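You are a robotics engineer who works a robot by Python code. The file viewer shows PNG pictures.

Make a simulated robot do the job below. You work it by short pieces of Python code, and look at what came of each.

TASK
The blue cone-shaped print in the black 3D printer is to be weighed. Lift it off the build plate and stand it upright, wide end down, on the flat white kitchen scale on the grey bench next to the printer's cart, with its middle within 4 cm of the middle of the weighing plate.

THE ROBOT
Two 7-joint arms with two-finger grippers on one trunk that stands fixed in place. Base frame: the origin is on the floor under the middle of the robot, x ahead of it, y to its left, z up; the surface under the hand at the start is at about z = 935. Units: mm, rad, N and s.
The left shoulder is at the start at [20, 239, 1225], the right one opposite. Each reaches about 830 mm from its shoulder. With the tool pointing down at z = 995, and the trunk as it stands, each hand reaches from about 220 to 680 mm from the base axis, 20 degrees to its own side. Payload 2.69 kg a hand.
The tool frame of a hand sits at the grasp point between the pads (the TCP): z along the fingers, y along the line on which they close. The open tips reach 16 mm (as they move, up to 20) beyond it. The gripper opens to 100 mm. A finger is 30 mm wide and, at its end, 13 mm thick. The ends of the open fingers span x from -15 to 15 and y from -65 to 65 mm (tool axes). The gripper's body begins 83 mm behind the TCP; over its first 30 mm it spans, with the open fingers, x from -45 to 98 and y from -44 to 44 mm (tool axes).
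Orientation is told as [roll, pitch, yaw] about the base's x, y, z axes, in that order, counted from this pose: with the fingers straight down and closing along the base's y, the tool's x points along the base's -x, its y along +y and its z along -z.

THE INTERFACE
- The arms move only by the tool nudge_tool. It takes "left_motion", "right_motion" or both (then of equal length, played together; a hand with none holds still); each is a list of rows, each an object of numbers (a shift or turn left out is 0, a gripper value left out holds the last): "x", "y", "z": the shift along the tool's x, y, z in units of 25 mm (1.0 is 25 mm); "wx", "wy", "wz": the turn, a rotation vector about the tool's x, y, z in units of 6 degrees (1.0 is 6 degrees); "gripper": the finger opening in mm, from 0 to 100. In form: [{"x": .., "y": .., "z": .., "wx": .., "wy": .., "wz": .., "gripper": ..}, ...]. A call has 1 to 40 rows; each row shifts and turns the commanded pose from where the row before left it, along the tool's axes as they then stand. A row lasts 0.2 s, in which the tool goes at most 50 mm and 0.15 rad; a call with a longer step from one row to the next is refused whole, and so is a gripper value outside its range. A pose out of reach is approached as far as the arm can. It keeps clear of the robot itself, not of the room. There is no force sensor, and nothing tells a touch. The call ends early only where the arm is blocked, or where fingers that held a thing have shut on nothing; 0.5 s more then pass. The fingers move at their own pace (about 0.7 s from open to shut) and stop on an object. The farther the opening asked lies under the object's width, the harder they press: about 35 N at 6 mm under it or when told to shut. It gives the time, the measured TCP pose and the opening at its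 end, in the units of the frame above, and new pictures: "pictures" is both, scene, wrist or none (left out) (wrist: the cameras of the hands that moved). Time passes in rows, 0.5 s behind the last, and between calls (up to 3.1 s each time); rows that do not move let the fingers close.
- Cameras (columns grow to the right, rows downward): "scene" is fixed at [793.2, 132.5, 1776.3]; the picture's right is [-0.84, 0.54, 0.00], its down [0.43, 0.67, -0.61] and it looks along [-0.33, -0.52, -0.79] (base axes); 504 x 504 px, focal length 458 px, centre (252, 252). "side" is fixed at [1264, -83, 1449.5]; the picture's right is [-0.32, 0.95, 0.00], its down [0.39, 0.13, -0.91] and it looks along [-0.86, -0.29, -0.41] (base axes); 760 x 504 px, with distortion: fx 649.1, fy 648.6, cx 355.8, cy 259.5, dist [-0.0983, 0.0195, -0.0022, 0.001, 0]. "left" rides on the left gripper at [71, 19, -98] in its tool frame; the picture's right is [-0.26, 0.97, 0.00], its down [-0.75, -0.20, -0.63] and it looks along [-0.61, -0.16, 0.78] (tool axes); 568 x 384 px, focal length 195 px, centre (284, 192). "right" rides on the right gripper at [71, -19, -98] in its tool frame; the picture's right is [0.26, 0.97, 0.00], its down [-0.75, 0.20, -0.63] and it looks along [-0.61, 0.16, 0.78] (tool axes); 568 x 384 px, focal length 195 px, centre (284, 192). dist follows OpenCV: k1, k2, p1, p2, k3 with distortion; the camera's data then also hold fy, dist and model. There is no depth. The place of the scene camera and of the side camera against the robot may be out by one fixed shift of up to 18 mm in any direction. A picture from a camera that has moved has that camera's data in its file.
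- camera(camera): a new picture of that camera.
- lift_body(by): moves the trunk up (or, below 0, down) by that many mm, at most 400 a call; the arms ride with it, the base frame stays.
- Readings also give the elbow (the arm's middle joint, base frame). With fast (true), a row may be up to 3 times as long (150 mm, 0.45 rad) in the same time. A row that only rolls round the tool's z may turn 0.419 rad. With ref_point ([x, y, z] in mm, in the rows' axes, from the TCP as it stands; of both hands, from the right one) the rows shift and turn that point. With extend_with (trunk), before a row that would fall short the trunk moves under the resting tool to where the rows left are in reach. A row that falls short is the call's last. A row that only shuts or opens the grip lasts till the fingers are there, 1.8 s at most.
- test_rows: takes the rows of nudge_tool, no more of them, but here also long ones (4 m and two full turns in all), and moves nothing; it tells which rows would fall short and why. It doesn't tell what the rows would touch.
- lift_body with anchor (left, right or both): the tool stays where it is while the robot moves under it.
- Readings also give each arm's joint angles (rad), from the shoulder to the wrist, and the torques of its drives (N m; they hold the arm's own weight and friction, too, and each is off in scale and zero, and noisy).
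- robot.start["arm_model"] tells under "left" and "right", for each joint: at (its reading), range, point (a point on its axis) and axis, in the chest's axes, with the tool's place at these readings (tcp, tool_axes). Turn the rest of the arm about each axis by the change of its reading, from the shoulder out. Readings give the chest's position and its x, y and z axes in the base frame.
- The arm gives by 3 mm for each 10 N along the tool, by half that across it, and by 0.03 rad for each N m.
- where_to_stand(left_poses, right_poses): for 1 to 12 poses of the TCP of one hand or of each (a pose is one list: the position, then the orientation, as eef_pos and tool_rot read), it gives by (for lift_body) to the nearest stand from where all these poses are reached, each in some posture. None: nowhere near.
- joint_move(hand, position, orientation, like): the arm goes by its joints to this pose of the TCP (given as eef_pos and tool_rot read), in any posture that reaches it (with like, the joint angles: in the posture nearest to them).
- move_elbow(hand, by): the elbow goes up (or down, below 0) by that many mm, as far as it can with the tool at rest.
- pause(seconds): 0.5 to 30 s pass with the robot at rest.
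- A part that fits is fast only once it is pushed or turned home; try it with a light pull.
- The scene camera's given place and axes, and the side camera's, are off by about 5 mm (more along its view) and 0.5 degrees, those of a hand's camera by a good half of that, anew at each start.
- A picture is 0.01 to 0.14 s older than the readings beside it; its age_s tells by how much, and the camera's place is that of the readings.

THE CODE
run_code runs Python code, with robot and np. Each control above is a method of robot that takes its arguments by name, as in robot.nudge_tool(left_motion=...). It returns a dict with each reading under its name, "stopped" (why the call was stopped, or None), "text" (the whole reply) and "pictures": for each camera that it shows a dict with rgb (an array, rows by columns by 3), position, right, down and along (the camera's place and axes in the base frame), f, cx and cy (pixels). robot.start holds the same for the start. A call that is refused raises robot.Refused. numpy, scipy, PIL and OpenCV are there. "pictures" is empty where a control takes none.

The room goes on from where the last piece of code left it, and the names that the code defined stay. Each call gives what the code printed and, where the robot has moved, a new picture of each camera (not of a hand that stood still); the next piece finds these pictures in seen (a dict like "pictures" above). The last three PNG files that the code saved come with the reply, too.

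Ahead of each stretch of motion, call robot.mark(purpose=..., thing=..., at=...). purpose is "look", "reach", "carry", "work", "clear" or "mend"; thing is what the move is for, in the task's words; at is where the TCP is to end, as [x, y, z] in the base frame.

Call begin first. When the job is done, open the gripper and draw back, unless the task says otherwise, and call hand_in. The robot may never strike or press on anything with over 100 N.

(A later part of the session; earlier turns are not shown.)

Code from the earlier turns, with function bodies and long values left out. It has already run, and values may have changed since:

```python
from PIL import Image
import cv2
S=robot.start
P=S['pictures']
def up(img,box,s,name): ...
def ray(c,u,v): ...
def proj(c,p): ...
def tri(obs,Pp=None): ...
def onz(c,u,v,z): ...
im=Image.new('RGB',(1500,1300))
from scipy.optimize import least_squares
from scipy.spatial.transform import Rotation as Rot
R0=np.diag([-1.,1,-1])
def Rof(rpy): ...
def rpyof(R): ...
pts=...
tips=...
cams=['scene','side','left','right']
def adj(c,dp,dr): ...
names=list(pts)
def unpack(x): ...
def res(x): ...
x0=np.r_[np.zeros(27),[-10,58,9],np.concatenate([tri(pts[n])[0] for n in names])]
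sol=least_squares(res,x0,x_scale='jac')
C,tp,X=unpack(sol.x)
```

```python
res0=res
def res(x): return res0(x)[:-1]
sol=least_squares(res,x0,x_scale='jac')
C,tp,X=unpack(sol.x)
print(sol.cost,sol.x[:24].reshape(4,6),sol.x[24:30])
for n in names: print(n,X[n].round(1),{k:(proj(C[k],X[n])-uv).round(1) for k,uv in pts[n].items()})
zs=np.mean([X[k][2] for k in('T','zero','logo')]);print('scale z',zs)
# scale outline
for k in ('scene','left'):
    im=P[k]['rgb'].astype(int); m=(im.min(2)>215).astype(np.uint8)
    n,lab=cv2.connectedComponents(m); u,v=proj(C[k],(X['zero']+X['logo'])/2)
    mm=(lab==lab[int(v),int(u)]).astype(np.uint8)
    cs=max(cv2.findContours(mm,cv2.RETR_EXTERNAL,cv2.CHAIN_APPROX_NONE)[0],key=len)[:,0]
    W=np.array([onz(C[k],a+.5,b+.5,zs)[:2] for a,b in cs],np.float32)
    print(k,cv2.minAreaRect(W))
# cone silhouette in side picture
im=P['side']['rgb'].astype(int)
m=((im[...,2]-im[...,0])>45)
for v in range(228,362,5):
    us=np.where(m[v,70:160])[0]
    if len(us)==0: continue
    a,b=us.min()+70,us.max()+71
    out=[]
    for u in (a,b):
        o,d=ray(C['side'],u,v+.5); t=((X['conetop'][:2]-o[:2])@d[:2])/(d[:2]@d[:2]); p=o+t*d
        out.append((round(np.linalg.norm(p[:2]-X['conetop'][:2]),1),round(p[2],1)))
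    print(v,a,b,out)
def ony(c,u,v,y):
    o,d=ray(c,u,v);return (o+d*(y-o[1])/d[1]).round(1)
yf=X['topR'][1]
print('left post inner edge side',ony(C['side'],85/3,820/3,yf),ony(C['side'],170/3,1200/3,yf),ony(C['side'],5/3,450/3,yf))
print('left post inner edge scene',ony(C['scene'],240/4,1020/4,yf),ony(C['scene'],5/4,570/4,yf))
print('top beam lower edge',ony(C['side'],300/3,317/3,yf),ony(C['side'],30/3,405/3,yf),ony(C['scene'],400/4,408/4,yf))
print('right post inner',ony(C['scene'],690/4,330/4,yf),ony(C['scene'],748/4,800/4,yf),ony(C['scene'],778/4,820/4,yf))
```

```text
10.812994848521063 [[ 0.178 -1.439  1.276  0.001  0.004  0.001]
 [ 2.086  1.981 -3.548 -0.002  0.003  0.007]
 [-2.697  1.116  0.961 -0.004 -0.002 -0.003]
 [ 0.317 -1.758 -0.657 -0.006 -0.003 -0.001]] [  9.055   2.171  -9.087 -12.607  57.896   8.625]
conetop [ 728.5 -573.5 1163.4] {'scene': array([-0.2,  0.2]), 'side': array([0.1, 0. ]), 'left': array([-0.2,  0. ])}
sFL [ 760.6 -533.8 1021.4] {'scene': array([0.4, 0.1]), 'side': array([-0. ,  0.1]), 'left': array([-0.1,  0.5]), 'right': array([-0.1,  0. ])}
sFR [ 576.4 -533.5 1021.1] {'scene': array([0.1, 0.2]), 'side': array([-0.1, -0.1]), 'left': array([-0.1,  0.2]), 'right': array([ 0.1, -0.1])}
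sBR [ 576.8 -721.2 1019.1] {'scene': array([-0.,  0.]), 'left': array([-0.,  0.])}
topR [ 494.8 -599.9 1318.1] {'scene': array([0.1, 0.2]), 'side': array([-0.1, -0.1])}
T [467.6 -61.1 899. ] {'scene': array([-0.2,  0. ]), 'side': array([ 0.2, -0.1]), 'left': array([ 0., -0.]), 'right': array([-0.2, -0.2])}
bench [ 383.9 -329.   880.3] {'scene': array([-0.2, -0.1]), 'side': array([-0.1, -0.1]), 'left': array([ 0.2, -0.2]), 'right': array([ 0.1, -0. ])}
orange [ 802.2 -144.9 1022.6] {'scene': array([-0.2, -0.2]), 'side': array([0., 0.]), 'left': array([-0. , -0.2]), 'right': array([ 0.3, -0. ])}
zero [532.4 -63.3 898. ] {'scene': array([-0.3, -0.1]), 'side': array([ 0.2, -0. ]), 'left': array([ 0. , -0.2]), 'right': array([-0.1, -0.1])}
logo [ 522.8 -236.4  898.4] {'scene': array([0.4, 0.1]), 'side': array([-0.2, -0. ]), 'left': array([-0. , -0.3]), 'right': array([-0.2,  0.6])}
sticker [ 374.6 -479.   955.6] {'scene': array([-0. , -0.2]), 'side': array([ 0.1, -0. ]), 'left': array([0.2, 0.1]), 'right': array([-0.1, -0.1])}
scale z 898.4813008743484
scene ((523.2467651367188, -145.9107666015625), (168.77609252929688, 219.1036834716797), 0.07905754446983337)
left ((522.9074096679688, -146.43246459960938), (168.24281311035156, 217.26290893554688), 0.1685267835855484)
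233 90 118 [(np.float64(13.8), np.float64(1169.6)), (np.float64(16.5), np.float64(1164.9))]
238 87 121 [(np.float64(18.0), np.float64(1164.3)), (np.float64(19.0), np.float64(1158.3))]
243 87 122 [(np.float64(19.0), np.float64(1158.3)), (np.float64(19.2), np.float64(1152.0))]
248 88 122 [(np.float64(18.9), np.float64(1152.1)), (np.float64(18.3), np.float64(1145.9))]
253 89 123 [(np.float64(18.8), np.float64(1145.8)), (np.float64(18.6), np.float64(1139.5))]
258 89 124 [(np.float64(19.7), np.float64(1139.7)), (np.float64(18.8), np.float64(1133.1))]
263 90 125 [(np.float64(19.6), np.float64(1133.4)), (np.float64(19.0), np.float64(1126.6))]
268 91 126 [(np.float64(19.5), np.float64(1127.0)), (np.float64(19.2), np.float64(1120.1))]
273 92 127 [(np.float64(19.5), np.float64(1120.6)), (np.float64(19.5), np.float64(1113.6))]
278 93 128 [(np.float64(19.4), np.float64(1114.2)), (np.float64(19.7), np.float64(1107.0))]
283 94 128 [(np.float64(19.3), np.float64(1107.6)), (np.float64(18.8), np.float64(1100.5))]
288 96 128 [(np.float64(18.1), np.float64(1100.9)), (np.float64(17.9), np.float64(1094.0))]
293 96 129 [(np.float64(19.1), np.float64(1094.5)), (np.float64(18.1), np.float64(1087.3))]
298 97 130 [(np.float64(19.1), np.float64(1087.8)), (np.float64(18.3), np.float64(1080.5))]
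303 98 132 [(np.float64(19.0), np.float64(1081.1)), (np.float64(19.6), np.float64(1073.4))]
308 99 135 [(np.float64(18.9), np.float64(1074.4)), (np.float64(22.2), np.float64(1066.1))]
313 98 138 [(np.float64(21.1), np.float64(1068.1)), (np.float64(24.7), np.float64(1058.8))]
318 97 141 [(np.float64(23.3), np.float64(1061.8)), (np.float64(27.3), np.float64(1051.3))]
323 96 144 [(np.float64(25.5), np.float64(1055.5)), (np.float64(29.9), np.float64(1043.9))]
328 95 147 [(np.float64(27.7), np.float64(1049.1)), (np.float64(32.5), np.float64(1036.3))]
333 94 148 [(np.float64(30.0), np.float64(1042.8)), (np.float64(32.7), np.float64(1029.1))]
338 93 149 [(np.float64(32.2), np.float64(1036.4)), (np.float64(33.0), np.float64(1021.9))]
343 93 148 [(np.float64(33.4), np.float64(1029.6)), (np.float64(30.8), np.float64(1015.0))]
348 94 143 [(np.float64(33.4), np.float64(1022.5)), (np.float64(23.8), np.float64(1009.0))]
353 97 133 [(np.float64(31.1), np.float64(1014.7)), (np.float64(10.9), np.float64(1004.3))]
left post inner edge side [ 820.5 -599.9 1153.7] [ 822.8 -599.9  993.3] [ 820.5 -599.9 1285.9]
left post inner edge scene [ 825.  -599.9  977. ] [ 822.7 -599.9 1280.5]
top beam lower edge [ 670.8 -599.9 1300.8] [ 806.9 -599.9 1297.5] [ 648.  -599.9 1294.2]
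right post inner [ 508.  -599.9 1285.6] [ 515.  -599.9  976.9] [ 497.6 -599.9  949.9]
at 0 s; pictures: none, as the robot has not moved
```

```python
from scipy.spatial.transform import Slerp
def rows_from(poses,grips=None):
    rows=[]
    for i in range(1,len(poses)):
        (p0,Ra),(p1,Rb)=poses[i-1],poses[i]
        d=Ra.T@(np.array(p1)-p0)/25; w=Rot.from_matrix(Ra.T@Rb).as_rotvec()/np.radians(6)
        r=dict(zip(('x','y','z','wx','wy','wz'),map(float,np.r_[d,w])))
        if grips is not None and grips[i-1] is not None: r['gripper']=float(grips[i-1])
        rows.append(r)
    return rows
def ease(n): 
    t=np.linspace(0,1,n+1); return t*t*(3-2*t)
def line(a,b,n,s=None):
    s=ease(n) if s is None else s
    sl=Slerp([0,1],Rot.from_matrix([a[1],b[1]]))
    return [(np.array(a[0])*(1-t)+np.array(b[0])*t,sl(np.clip(t,0,1)).as_matrix()) for t in s]
def cur(r): return (np.array(r['right_eef_pos'],float),Rof(r['right_tool_rot']))
G=np.array([728.5,-573.5,1125.])
for phi in (15,20,25,30,35):
    Rg=Rof([0,-np.radians(90-phi),np.radians(-27)]);Rp=Rof([0,-np.radians(90-phi),np.radians(0)])
    pre=G-90*Rg[:,2]
    ps=line(cur(S),(pre,Rg),14)+line((pre,Rg),(G,Rg),4)[1:]+[(G+[0,0,35],Rg)]+line((G+[0,0,35],Rg),([523,-152,1080],Rp),14)[1:]+line(([523,-152,1080],Rp),([523,-152,1002],Rp),3)[1:]
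    t=robot.test_rows(right_motion=rows_from(ps))
    print(phi,t['text'])
print(t.keys())
print('laptop top corners',tri({'scene':(725/4,295/4),'side':(365/3,455/3)},C),tri({'scene':(306,25),'side':(688/3,333/3)},C))
print('head',tri({'scene':(227/4,480/4),'side':(88/3,487/3)},C),tri({'scene':(354/4,441/4),'side':(208/3,450/3)},C))
```

```text
15 every row is in reach
20 every row is in reach
25 every row is in reach
30 every row is in reach
35 every row is in reach
dict_keys(['stopped', 'text', 'every row is in reach', 'pictures'])
laptop top corners (array([ 400.5, -802.3, 1164.9]), {'scene': array([0.4, 0.7]), 'side': array([-0.8, -0.8])}) (array([  13.8, -818.2, 1166.1]), {'scene': array([1.8, 3.8]), 'side': array([-3.3, -3.6])})
head (array([ 720. , -673.6, 1240.1]), {'scene': array([-0.3, -0.3]), 'side': array([0.5, 0.5])}) (array([ 658.9, -668.5, 1240.7]), {'scene': array([0.1, 0.1]), 'side': array([-0.1, -0.1])})
at 0 s; pictures: scene, side
```

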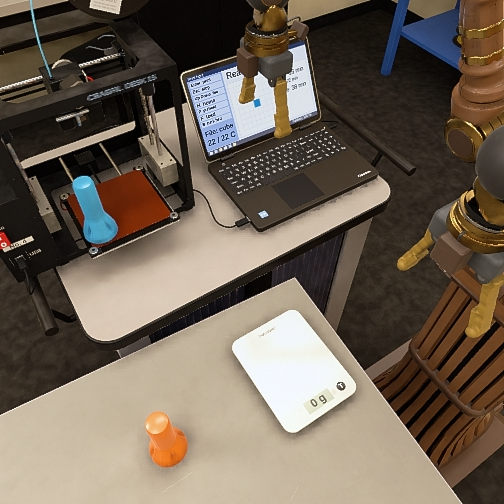

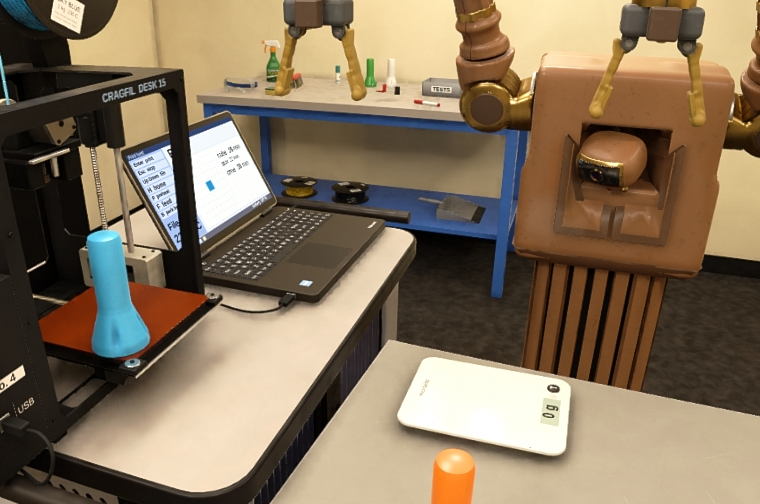

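```python
phi=25
Rg=Rof([0,-np.radians(90-phi),np.radians(-28)]);Rp=Rof([0,-np.radians(90-phi),np.radians(0)])
pre=G-75*Rg[:,2]
robot.mark(purpose='reach',thing='blue cone-shaped print',at=G.tolist())
r=robot.nudge_tool(right_motion=rows_from(line(cur(S),(pre,Rg),14)))
print(pre,rpyof(Rg));print(r['text'])
```

```text
[ 668.483 -541.589 1156.696] [ 0.    -1.134 -0.489]
clock: 3.6
left_eef_pos: [430.7, 0.1, 1293.2]
left_tool_rot: [0.004, 0.003, 0.001]
left_gripper_width: 99.7
left_joint angles: [2.766, -0.173, 0.579, 1.276, -0.08, -1.449, 0.607]
left_joint torques: [11.22, 6.08, 0.56, -6.37, -0.02, 0.04, 0.02]
left_elbow: [159.7, 167.4, 1510.2]
right_eef_pos: [668.6, -540.1, 1153.1]
right_tool_rot: [-0.007, -1.135, -0.484]
right_gripper_width: 99.9
right_joint angles: [2.339, 0.311, -0.307, 1.414, 0.168, 0.272, -0.119]
right_joint torques: [14.25, -3.42, 0.17, -4.47, -0.11, 0.91, -0.09]
right_elbow: [256.5, -347.5, 1416.8]
right joints allow a turn about the tool's z of: [4.887, -5.76]
trunk travel left (down, up): [-452.0, 238.0]
chest position: [21.5, 0.1, 1224.7]
chest axes: [[0.9998, -0.0003, -0.0173], [0.0003, 1.0, 0.0], [0.0173, 0.0, 0.9998]]
at 4 s; pictures: scene, right, side
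```

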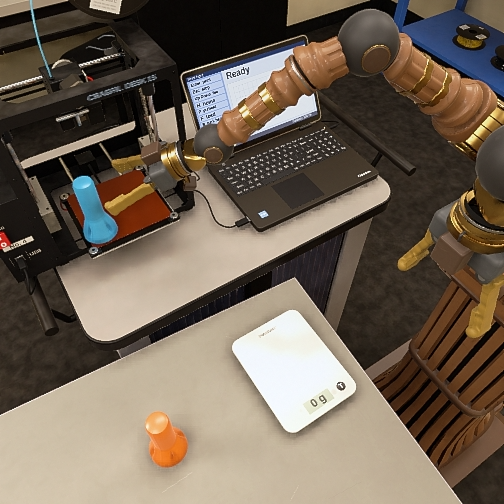

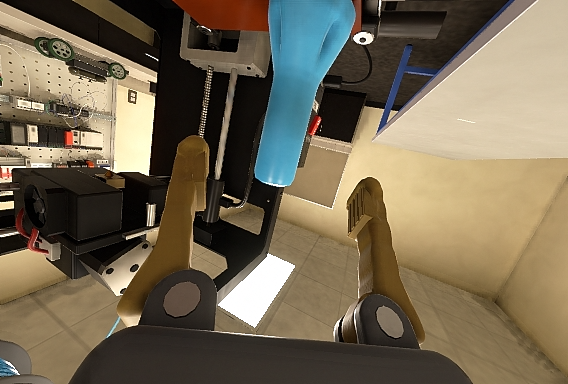

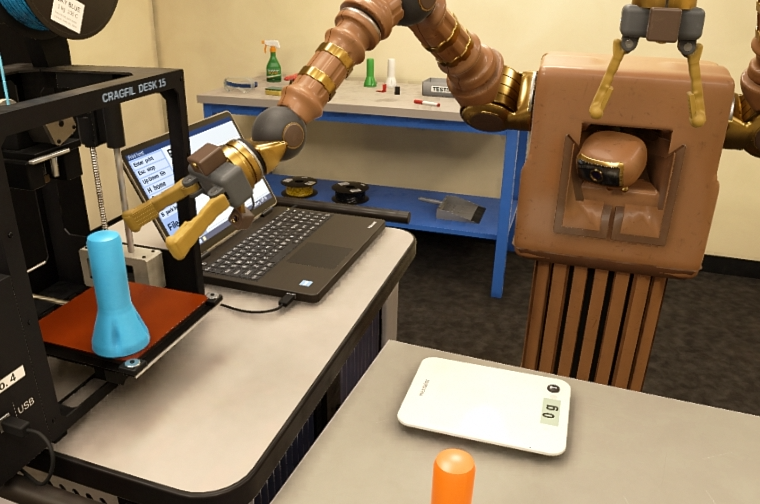

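```python
from PIL import ImageDraw
def overlay(c,img,xy,zb,s,name,box=None,extra=[]):
    im=Image.fromarray(img).resize((img.shape[1]*s,img.shape[0]*s),Image.BICUBIC);d=ImageDraw.Draw(im)
    for h,rad in((0,33),(54,19),(100,19),(139,19)):
        for a in np.linspace(0,2*np.pi,48):
            u,v=proj(c,[xy[0]+rad*np.cos(a),xy[1]+rad*np.sin(a),zb+h])*s
            d.ellipse([u-1,v-1,u+1,v+1],fill=(255,0,255))
    for p in extra:
        u,v=proj(c,p)*s; d.ellipse([u-3,v-3,u+3,v+3],fill=(0,255,0))
    if box: im=im.crop([b*s for b in box])
    im.save(name)
p,Rc=cur(r)
ex=[X['sFL'],p+Rc@tp,p+Rc@(tp*[1,-1,1])]
overlay(seen['right'],seen['right']['rgb'],G,1021,4,'a.png',(150,0,420,260),ex)
overlay(C['side'],seen['side']['rgb'],G,1021,4,'b.png',(50,130,290,390),ex)
overlay(C['scene'],seen['scene']['rgb'],G,1021,6,'c.png',(50,130,210,270),ex)
print(seen['right']['position'],p+Rc@[71,-19,-98])
```

```text
[ 554.7 -501.  1131.8] [ 554.808 -500.969 1130.16 ]
at 4 s; pictures: a.png, b.png, c.png
```

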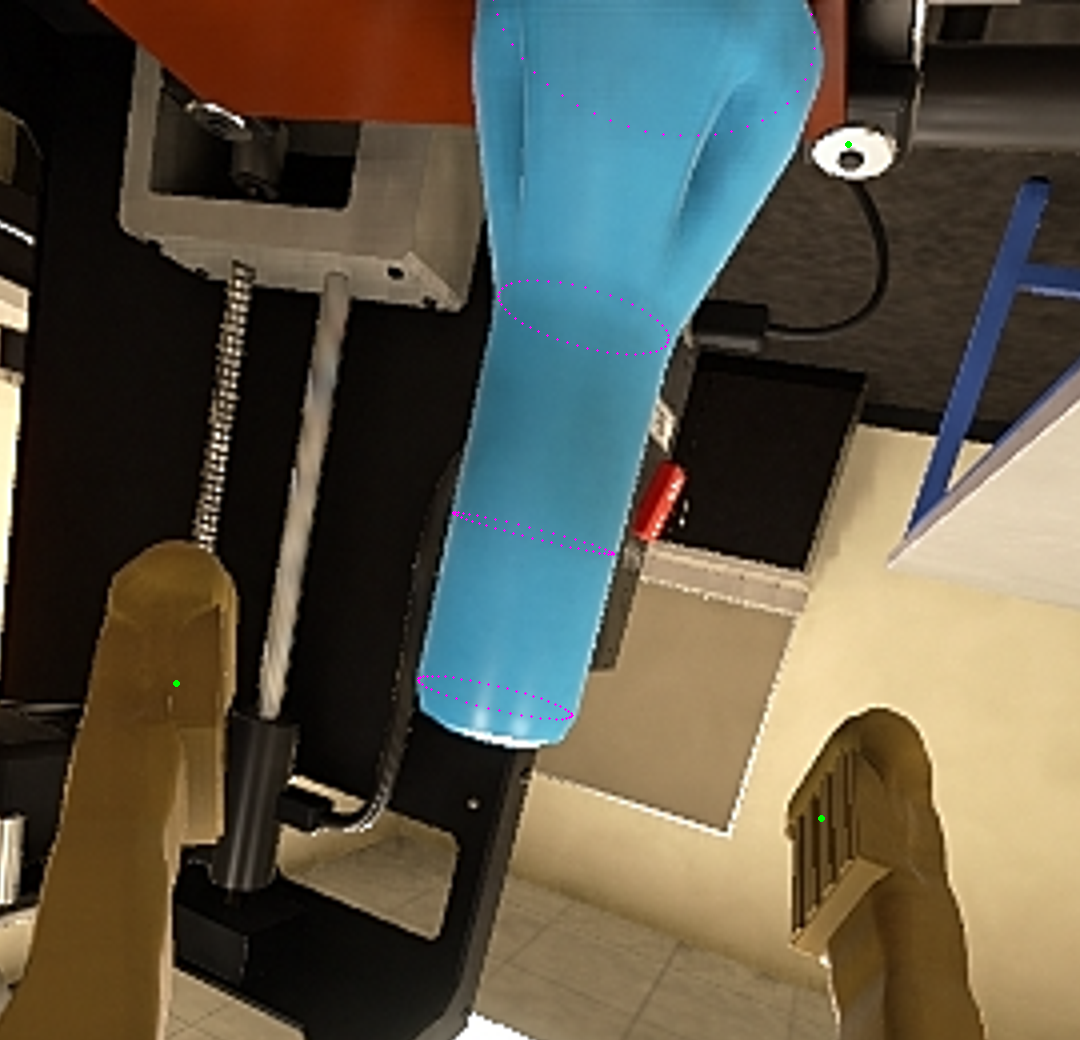

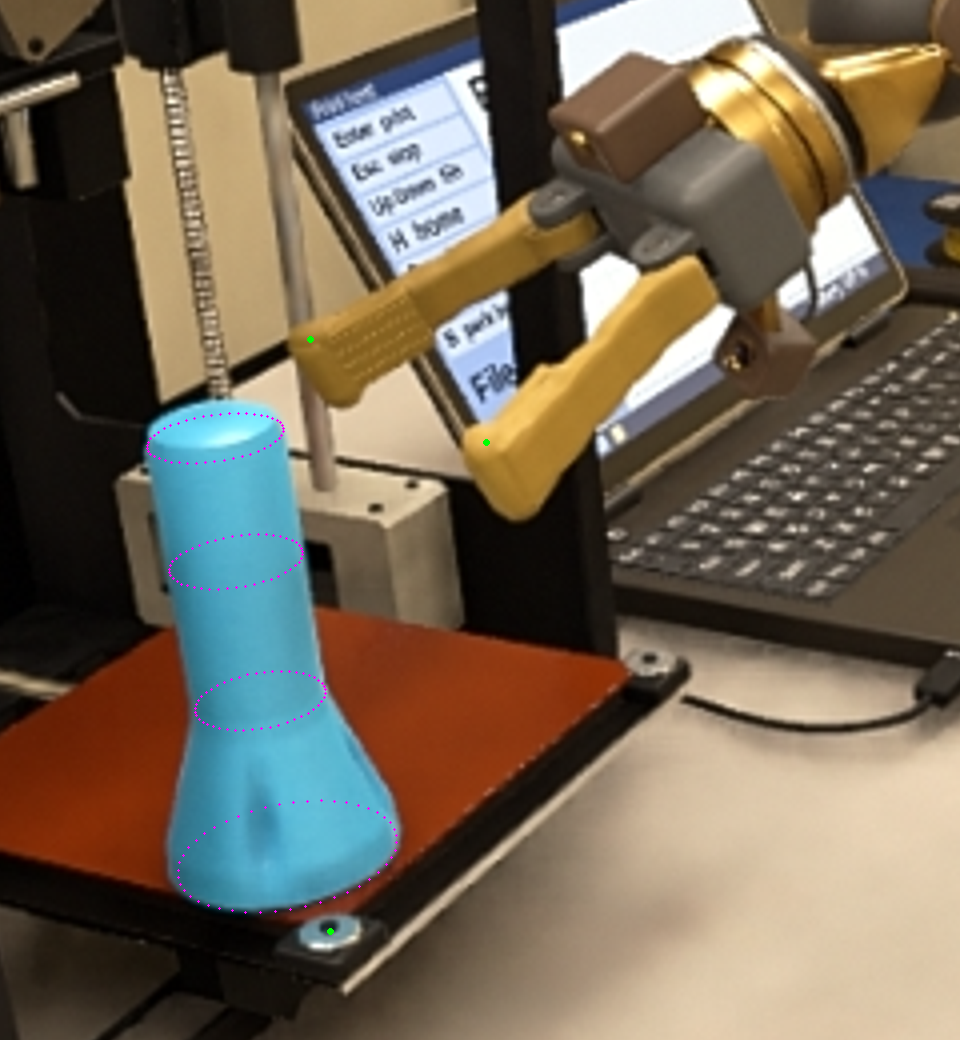

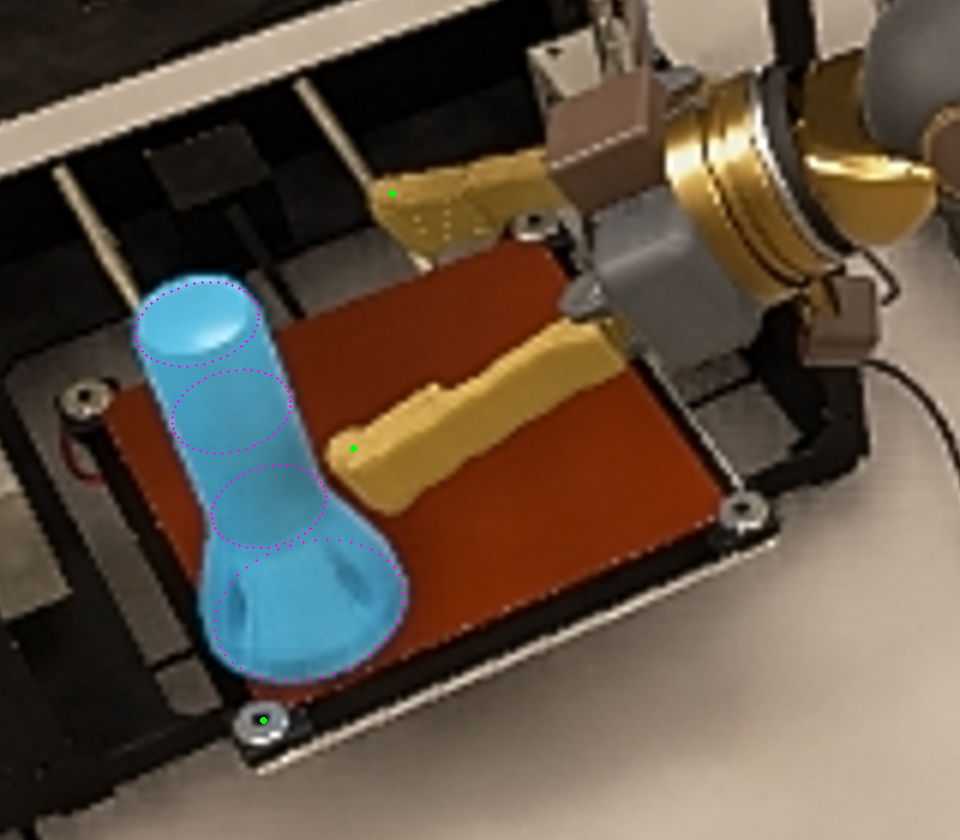

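```python
G2=G+3*Rg[:,2]
ps=line((pre,Rg),(G2,Rg),6)
rows=rows_from(ps,[None,None,85,72,62,None])+[{'gripper':30},{}]
robot.mark(purpose='reach',thing='blue cone-shaped print',at=G2.tolist())
r=robot.nudge_tool(right_motion=rows)
print(G2);print(r['text'])
```

```text
[ 730.901 -574.776 1123.732]
clock: 7.4
left_eef_pos: [430.7, 0.0, 1293.2]
left_tool_rot: [0.004, 0.003, 0.001]
left_gripper_width: 99.7
left_joint angles: [2.766, -0.173, 0.579, 1.276, -0.08, -1.449, 0.607]
left_joint torques: [11.32, 6.2, 0.57, -6.43, -0.02, 0.01, 0.01]
left_elbow: [158.2, 168.1, 1509.1]
right_eef_pos: [730.4, -572.6, 1123.2]
right_tool_rot: [0.0, -1.133, -0.489]
right_gripper_width: 33.6
right_joint angles: [2.046, 0.368, -0.253, 0.939, 0.201, 0.075, -0.113]
right_joint torques: [16.29, -2.24, -0.26, -4.98, -0.09, 1.18, -0.13]
right_elbow: [297.0, -361.8, 1335.8]
right joints allow a turn about the tool's z of: [4.189, -5.934]
trunk travel left (down, up): [-452.0, 238.0]
chest position: [21.7, 0.0, 1224.6]
chest axes: [[0.9998, -0.0002, -0.0174], [0.0002, 1.0, 0.0001], [0.0174, -0.0001, 0.9998]]
at 7 s; pictures: scene, right, side
```

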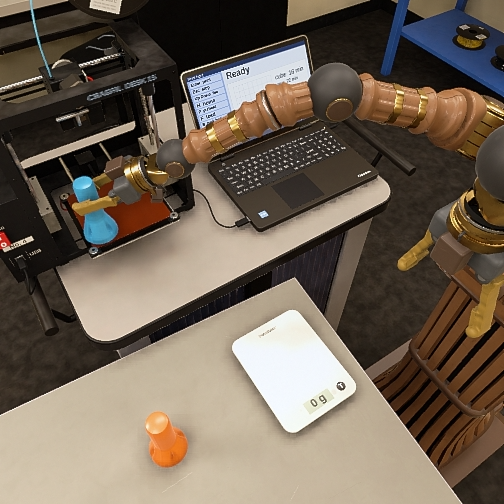

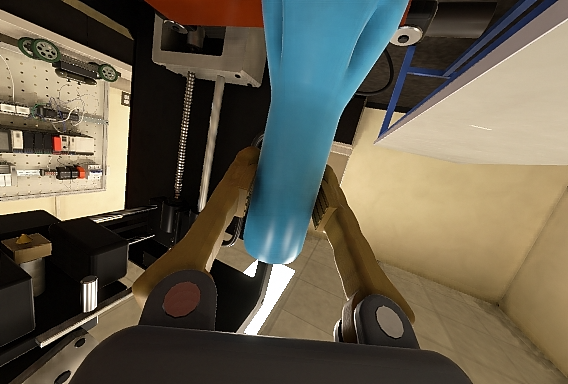

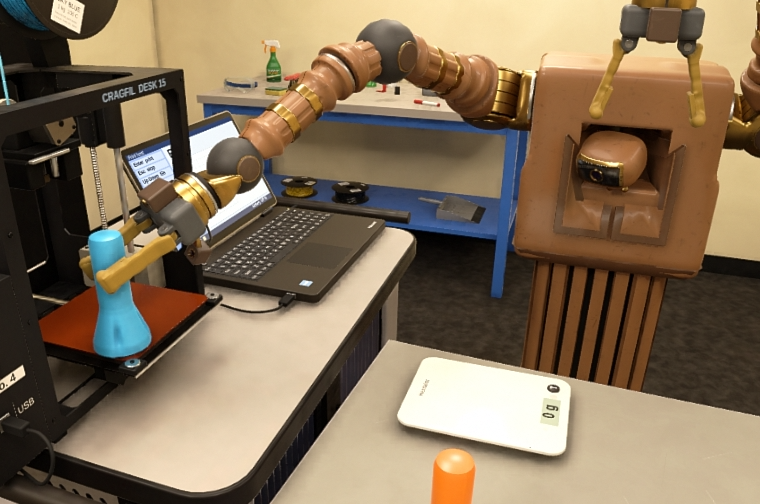

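```python
grasp_seen=dict(seen); rg=r
L=G2+[-3,4,35]
robot.mark(purpose='carry',thing='blue cone-shaped print',at=[525,-152,1001])
r=robot.nudge_tool(right_motion=rows_from(line((G2,Rg),(L,Rg),5)))
print(r['text'])
```

```text
clock: 8.8
left_eef_pos: [430.7, 0.1, 1293.1]
left_tool_rot: [0.004, 0.003, 0.001]
left_gripper_width: 99.7
left_joint angles: [2.766, -0.173, 0.579, 1.276, -0.08, -1.449, 0.607]
left_joint torques: [11.56, 6.34, 0.73, -6.31, -0.03, 0.04, 0.02]
left_elbow: [158.2, 168.1, 1509.1]
right_eef_pos: [727.2, -570.2, 1157.5]
right_tool_rot: [-0.002, -1.133, -0.485]
right_gripper_width: 33.6
right_joint angles: [2.121, 0.344, -0.295, 0.97, 0.208, 0.03, -0.108]
right_joint torques: [16.28, -3.61, -0.99, -4.82, -0.01, 1.04, -0.01]
right_elbow: [288.9, -356.7, 1354.7]
right joints allow a turn about the tool's z of: [4.014, -4.189]
trunk travel left (down, up): [-452.0, 238.0]
chest position: [21.6, 0.1, 1224.6]
chest axes: [[0.9998, -0.0001, -0.0174], [0.0001, 1.0, 0.0001], [0.0174, -0.0001, 0.9998]]
at 9 s; pictures: scene, right, side
```

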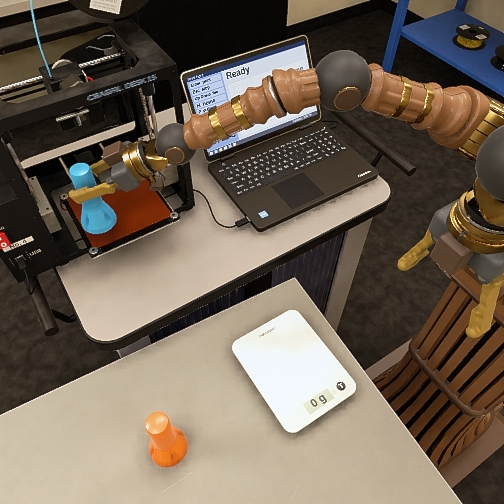

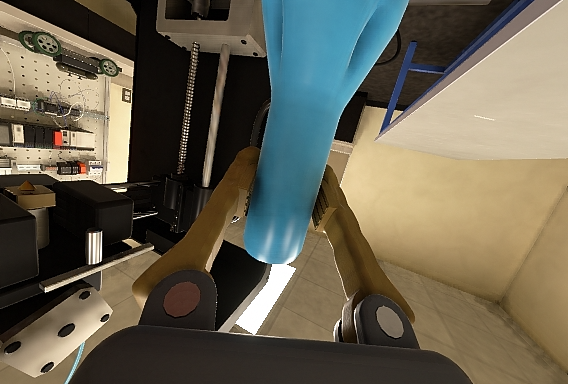

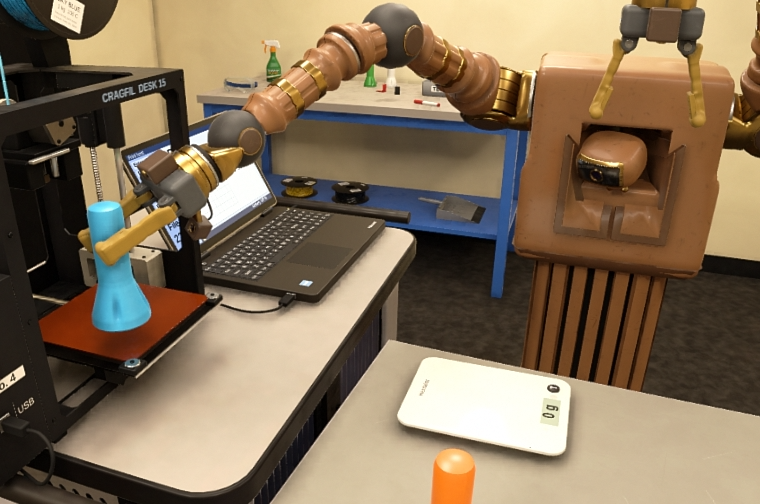

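```python
Rp=Rof([0,-np.radians(90-phi),np.radians(0)])
H=np.array([525.,-152,1022])
def bez(ctrl,Ra,Rb,n):
    t=np.linspace(0,1,400)[:,None];c=[np.array(a,float) for a in ctrl]
    B=(1-t)**3*c[0]+3*t*(1-t)**2*c[1]+3*t*t*(1-t)*c[2]+t**3*c[3]
    s=np.r_[0,np.cumsum(np.linalg.norm(np.diff(B,axis=0),axis=1))];s/=s[-1]
    sl=Slerp([0,1],Rot.from_matrix([Ra,Rb]))
    return [(np.array([np.interp(e,s,B[:,k]) for k in range(3)]),sl(min(e,1)).as_matrix()) for e in ease(n)]
ps=bez([L,[675,-430,1165],[525,-152,1160],H],Rg,Rp,19)
D=np.array([525.,-152,1000]);B=D+[-70,0,110]
t=robot.test_rows(right_motion=rows_from(ps+[(D,Rp)]+line((D,Rp),(B,Rp),5)[1:]))
print(t['text'])
if t['text'].startswith('every row is in reach'):
    r=robot.nudge_tool(right_motion=rows_from(ps))
    print(r['text'])
```

```text
every row is in reach
clock: 13.1
left_eef_pos: [430.6, 0.2, 1293.2]
left_tool_rot: [0.004, 0.003, 0.001]
left_gripper_width: 99.7
left_joint angles: [2.766, -0.173, 0.579, 1.278, -0.08, -1.447, 0.607]
left_joint torques: [11.05, 6.18, 0.76, -6.46, -0.05, 0.03, 0.02]
left_elbow: [158.9, 165.4, 1511.6]
right_eef_pos: [523.8, -151.1, 1021.1]
right_tool_rot: [-0.011, -1.139, 0.006]
right_gripper_width: 33.6
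right_joint angles: [2.276, -0.194, 0.201, 2.213, 0.3, 1.115, -0.052]
right_joint torques: [11.3, 1.72, 0.31, -1.62, -0.06, 1.14, -0.09]
right_elbow: [279.6, -170.2, 1409.7]
right joints allow a turn about the tool's z of: [5.411, -0.175]
trunk travel left (down, up): [-452.0, 238.0]
chest position: [21.3, -0.2, 1225.0]
chest axes: [[0.9998, 0.0, -0.0173], [0.0, 1.0, 0.0], [0.0173, 0.0, 0.9998]]
at 13 s; pictures: scene, right, side
```

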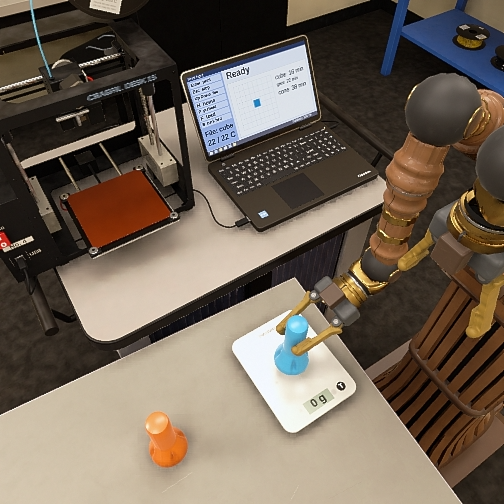

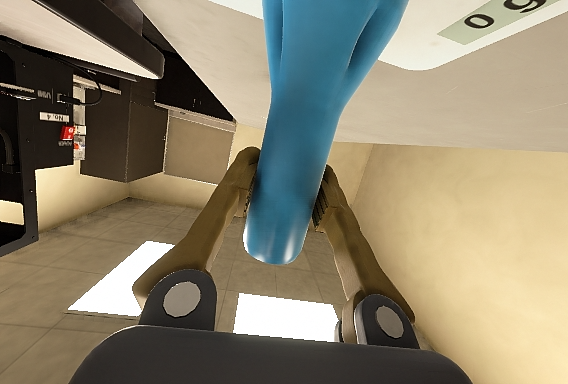

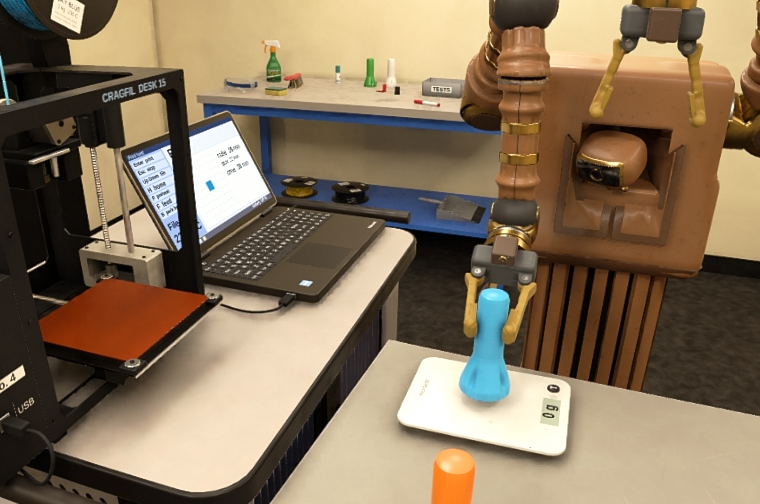

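```python
p,Rc=cur(r);pg,Rgm=cur(rg)
loc=Rgm.T@(np.array([729,-572.5,1021])-pg); base=p+Rc@loc;print(base)
overlay(C['side'],seen['side']['rgb'],base,base[2],5,'b.png',(390,260,590,470))
overlay(C['scene'],seen['scene']['rgb'],base,base[2],7,'c.png',(225,290,365,440))
```

```text
[ 523.129 -152.137  918.898]
at 13 s; pictures: b.png, c.png
```

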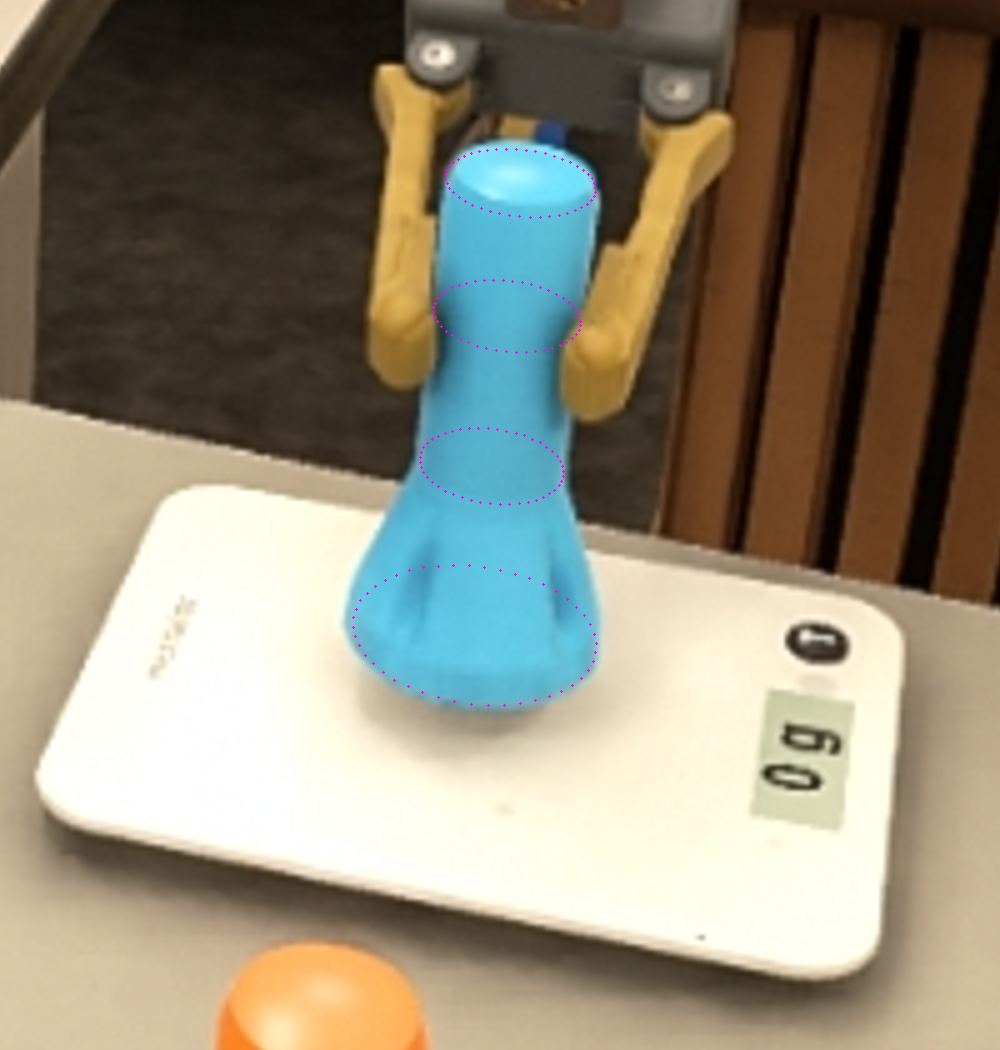

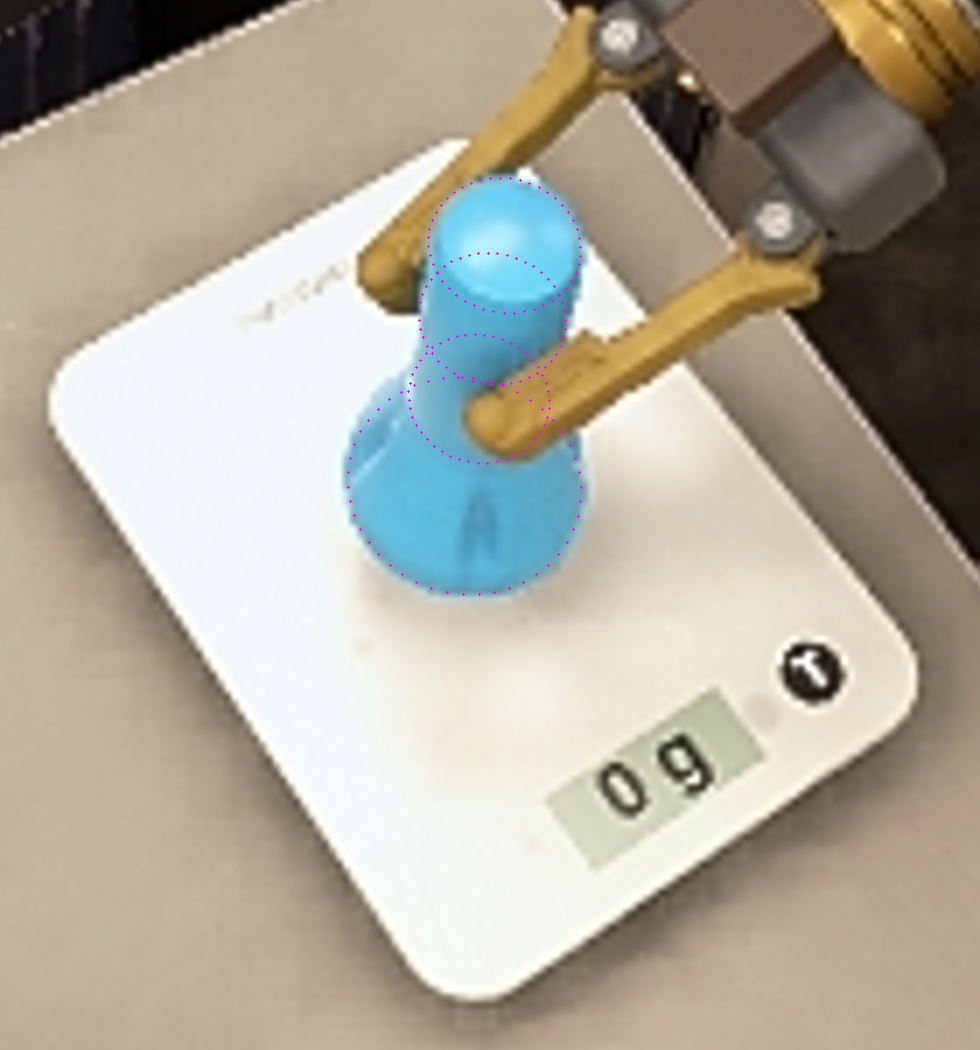

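```python
D=H-[0,0,21]
r=robot.nudge_tool(right_motion=rows_from(line((H,Rp),(D,Rp),4,s=[0,.4,.72,.92,1])))
print(r['right_eef_pos'],r['right_tool_rot'],r['right_joint torques'],r['stopped'])
```

```text
[523.8, -152.3, 1001.0] [-0.005, -1.138, 0.003] [10.77, 2.08, 0.28, -0.94, -0.11, 0.35, -0.15] None
at 14 s; pictures: scene, right, side
```

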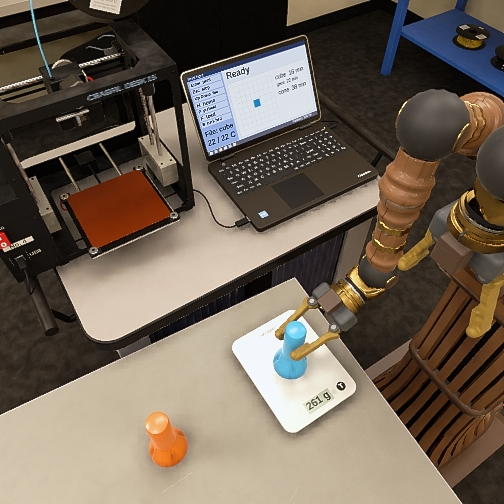

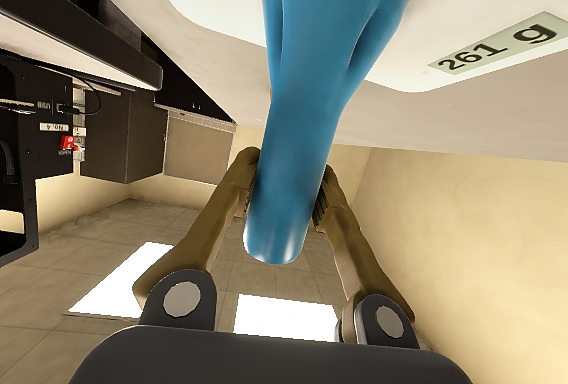

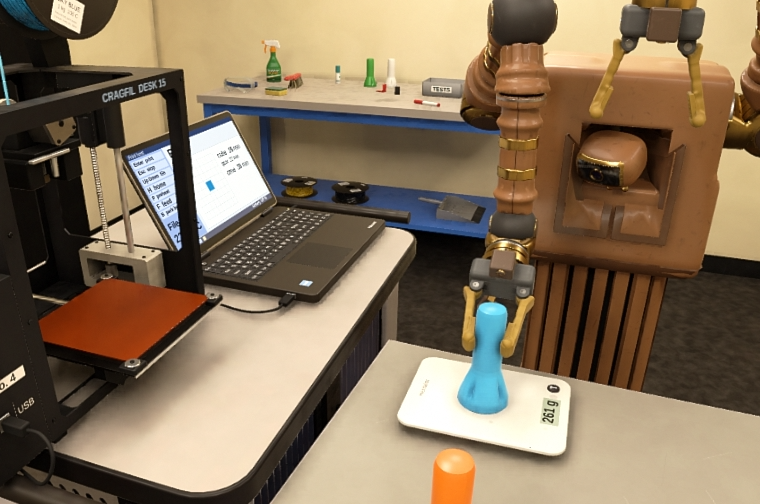

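```python
B=D+[-55,0,145]
rows=[{'gripper':85}]+rows_from(line((D,Rp),(B,Rp),7),[100]+[None]*6)
t=robot.test_rows(right_motion=rows);print(t['text'])
if t['text'].startswith('every row is in reach'):
    robot.mark(purpose='clear',thing='blue cone-shaped print',at=B.tolist())
    r=robot.nudge_tool(right_motion=rows)
    print(r['text'])
```

```text
every row is in reach
clock: 17.0
left_eef_pos: [430.6, 0.2, 1293.1]
left_tool_rot: [0.004, 0.003, 0.001]
left_gripper_width: 99.7
left_joint angles: [2.765, -0.173, 0.579, 1.278, -0.08, -1.447, 0.607]
left_joint torques: [12.11, 6.58, 0.65, -6.06, -0.02, 0.06, 0.01]
left_elbow: [161.0, 166.7, 1510.3]
right_eef_pos: [469.3, -152.7, 1143.6]
right_tool_rot: [-0.01, -1.131, 0.009]
right_gripper_width: 99.9
right_joint angles: [2.782, -0.141, 0.314, 2.482, 0.4, 0.888, -0.105]
right_joint torques: [8.37, 3.12, 0.06, -2.05, -0.12, 1.08, -0.02]
right_elbow: [157.8, -184.2, 1512.2]
right joints allow a turn about the tool's z of: [5.411, -0.524]
trunk travel left (down, up): [-452.0, 238.0]
chest position: [21.3, -0.2, 1225.0]
chest axes: [[0.9999, 0.0001, -0.0173], [-0.0001, 1.0, 0.0], [0.0173, 0.0, 0.9999]]
at 17 s; pictures: scene, right, side
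```

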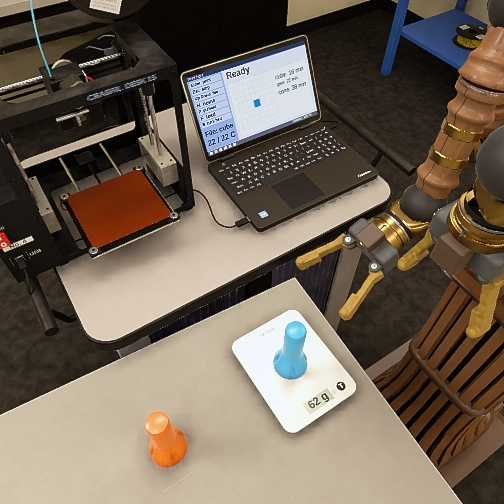

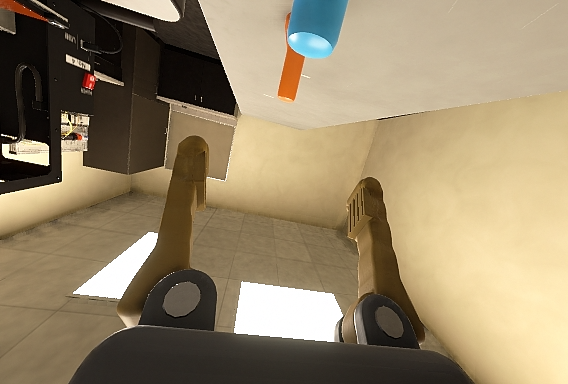

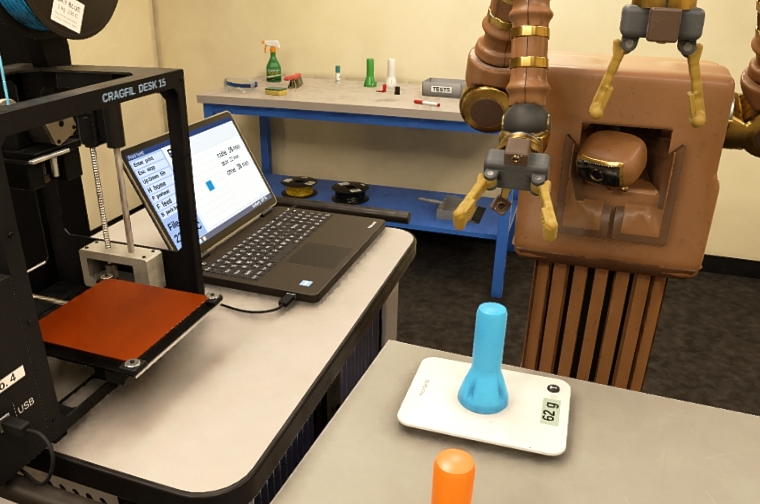

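```python
top,e=tri({'scene':(295.3,329.5),'side':(492,309.5)},C);print(top,e,np.linalg.norm(top[:2]-[523.1,-146.1]))
overlay(C['scene'],seen['scene']['rgb'],top,898.5,7,'c.png',(225,290,365,440),[[523.1,-146.1,898.5],X['T']])
```

```text
[ 524.1 -153.4 1039.6] {'scene': array([0.1, 0.2]), 'side': array([-0.2, -0.2])} 7.368174807915469
at 17 s; pictures: c.png
```

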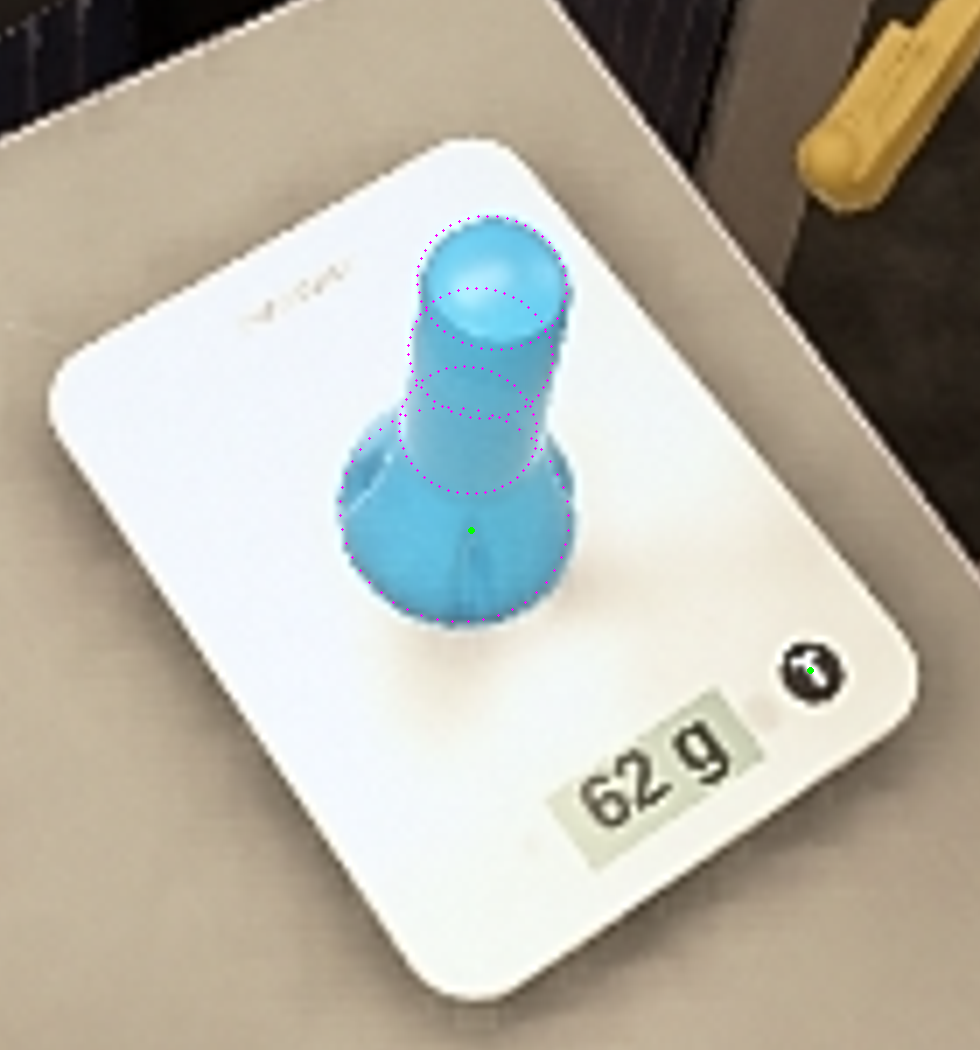

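Request:
hand_in()

```text
Handed in.
```

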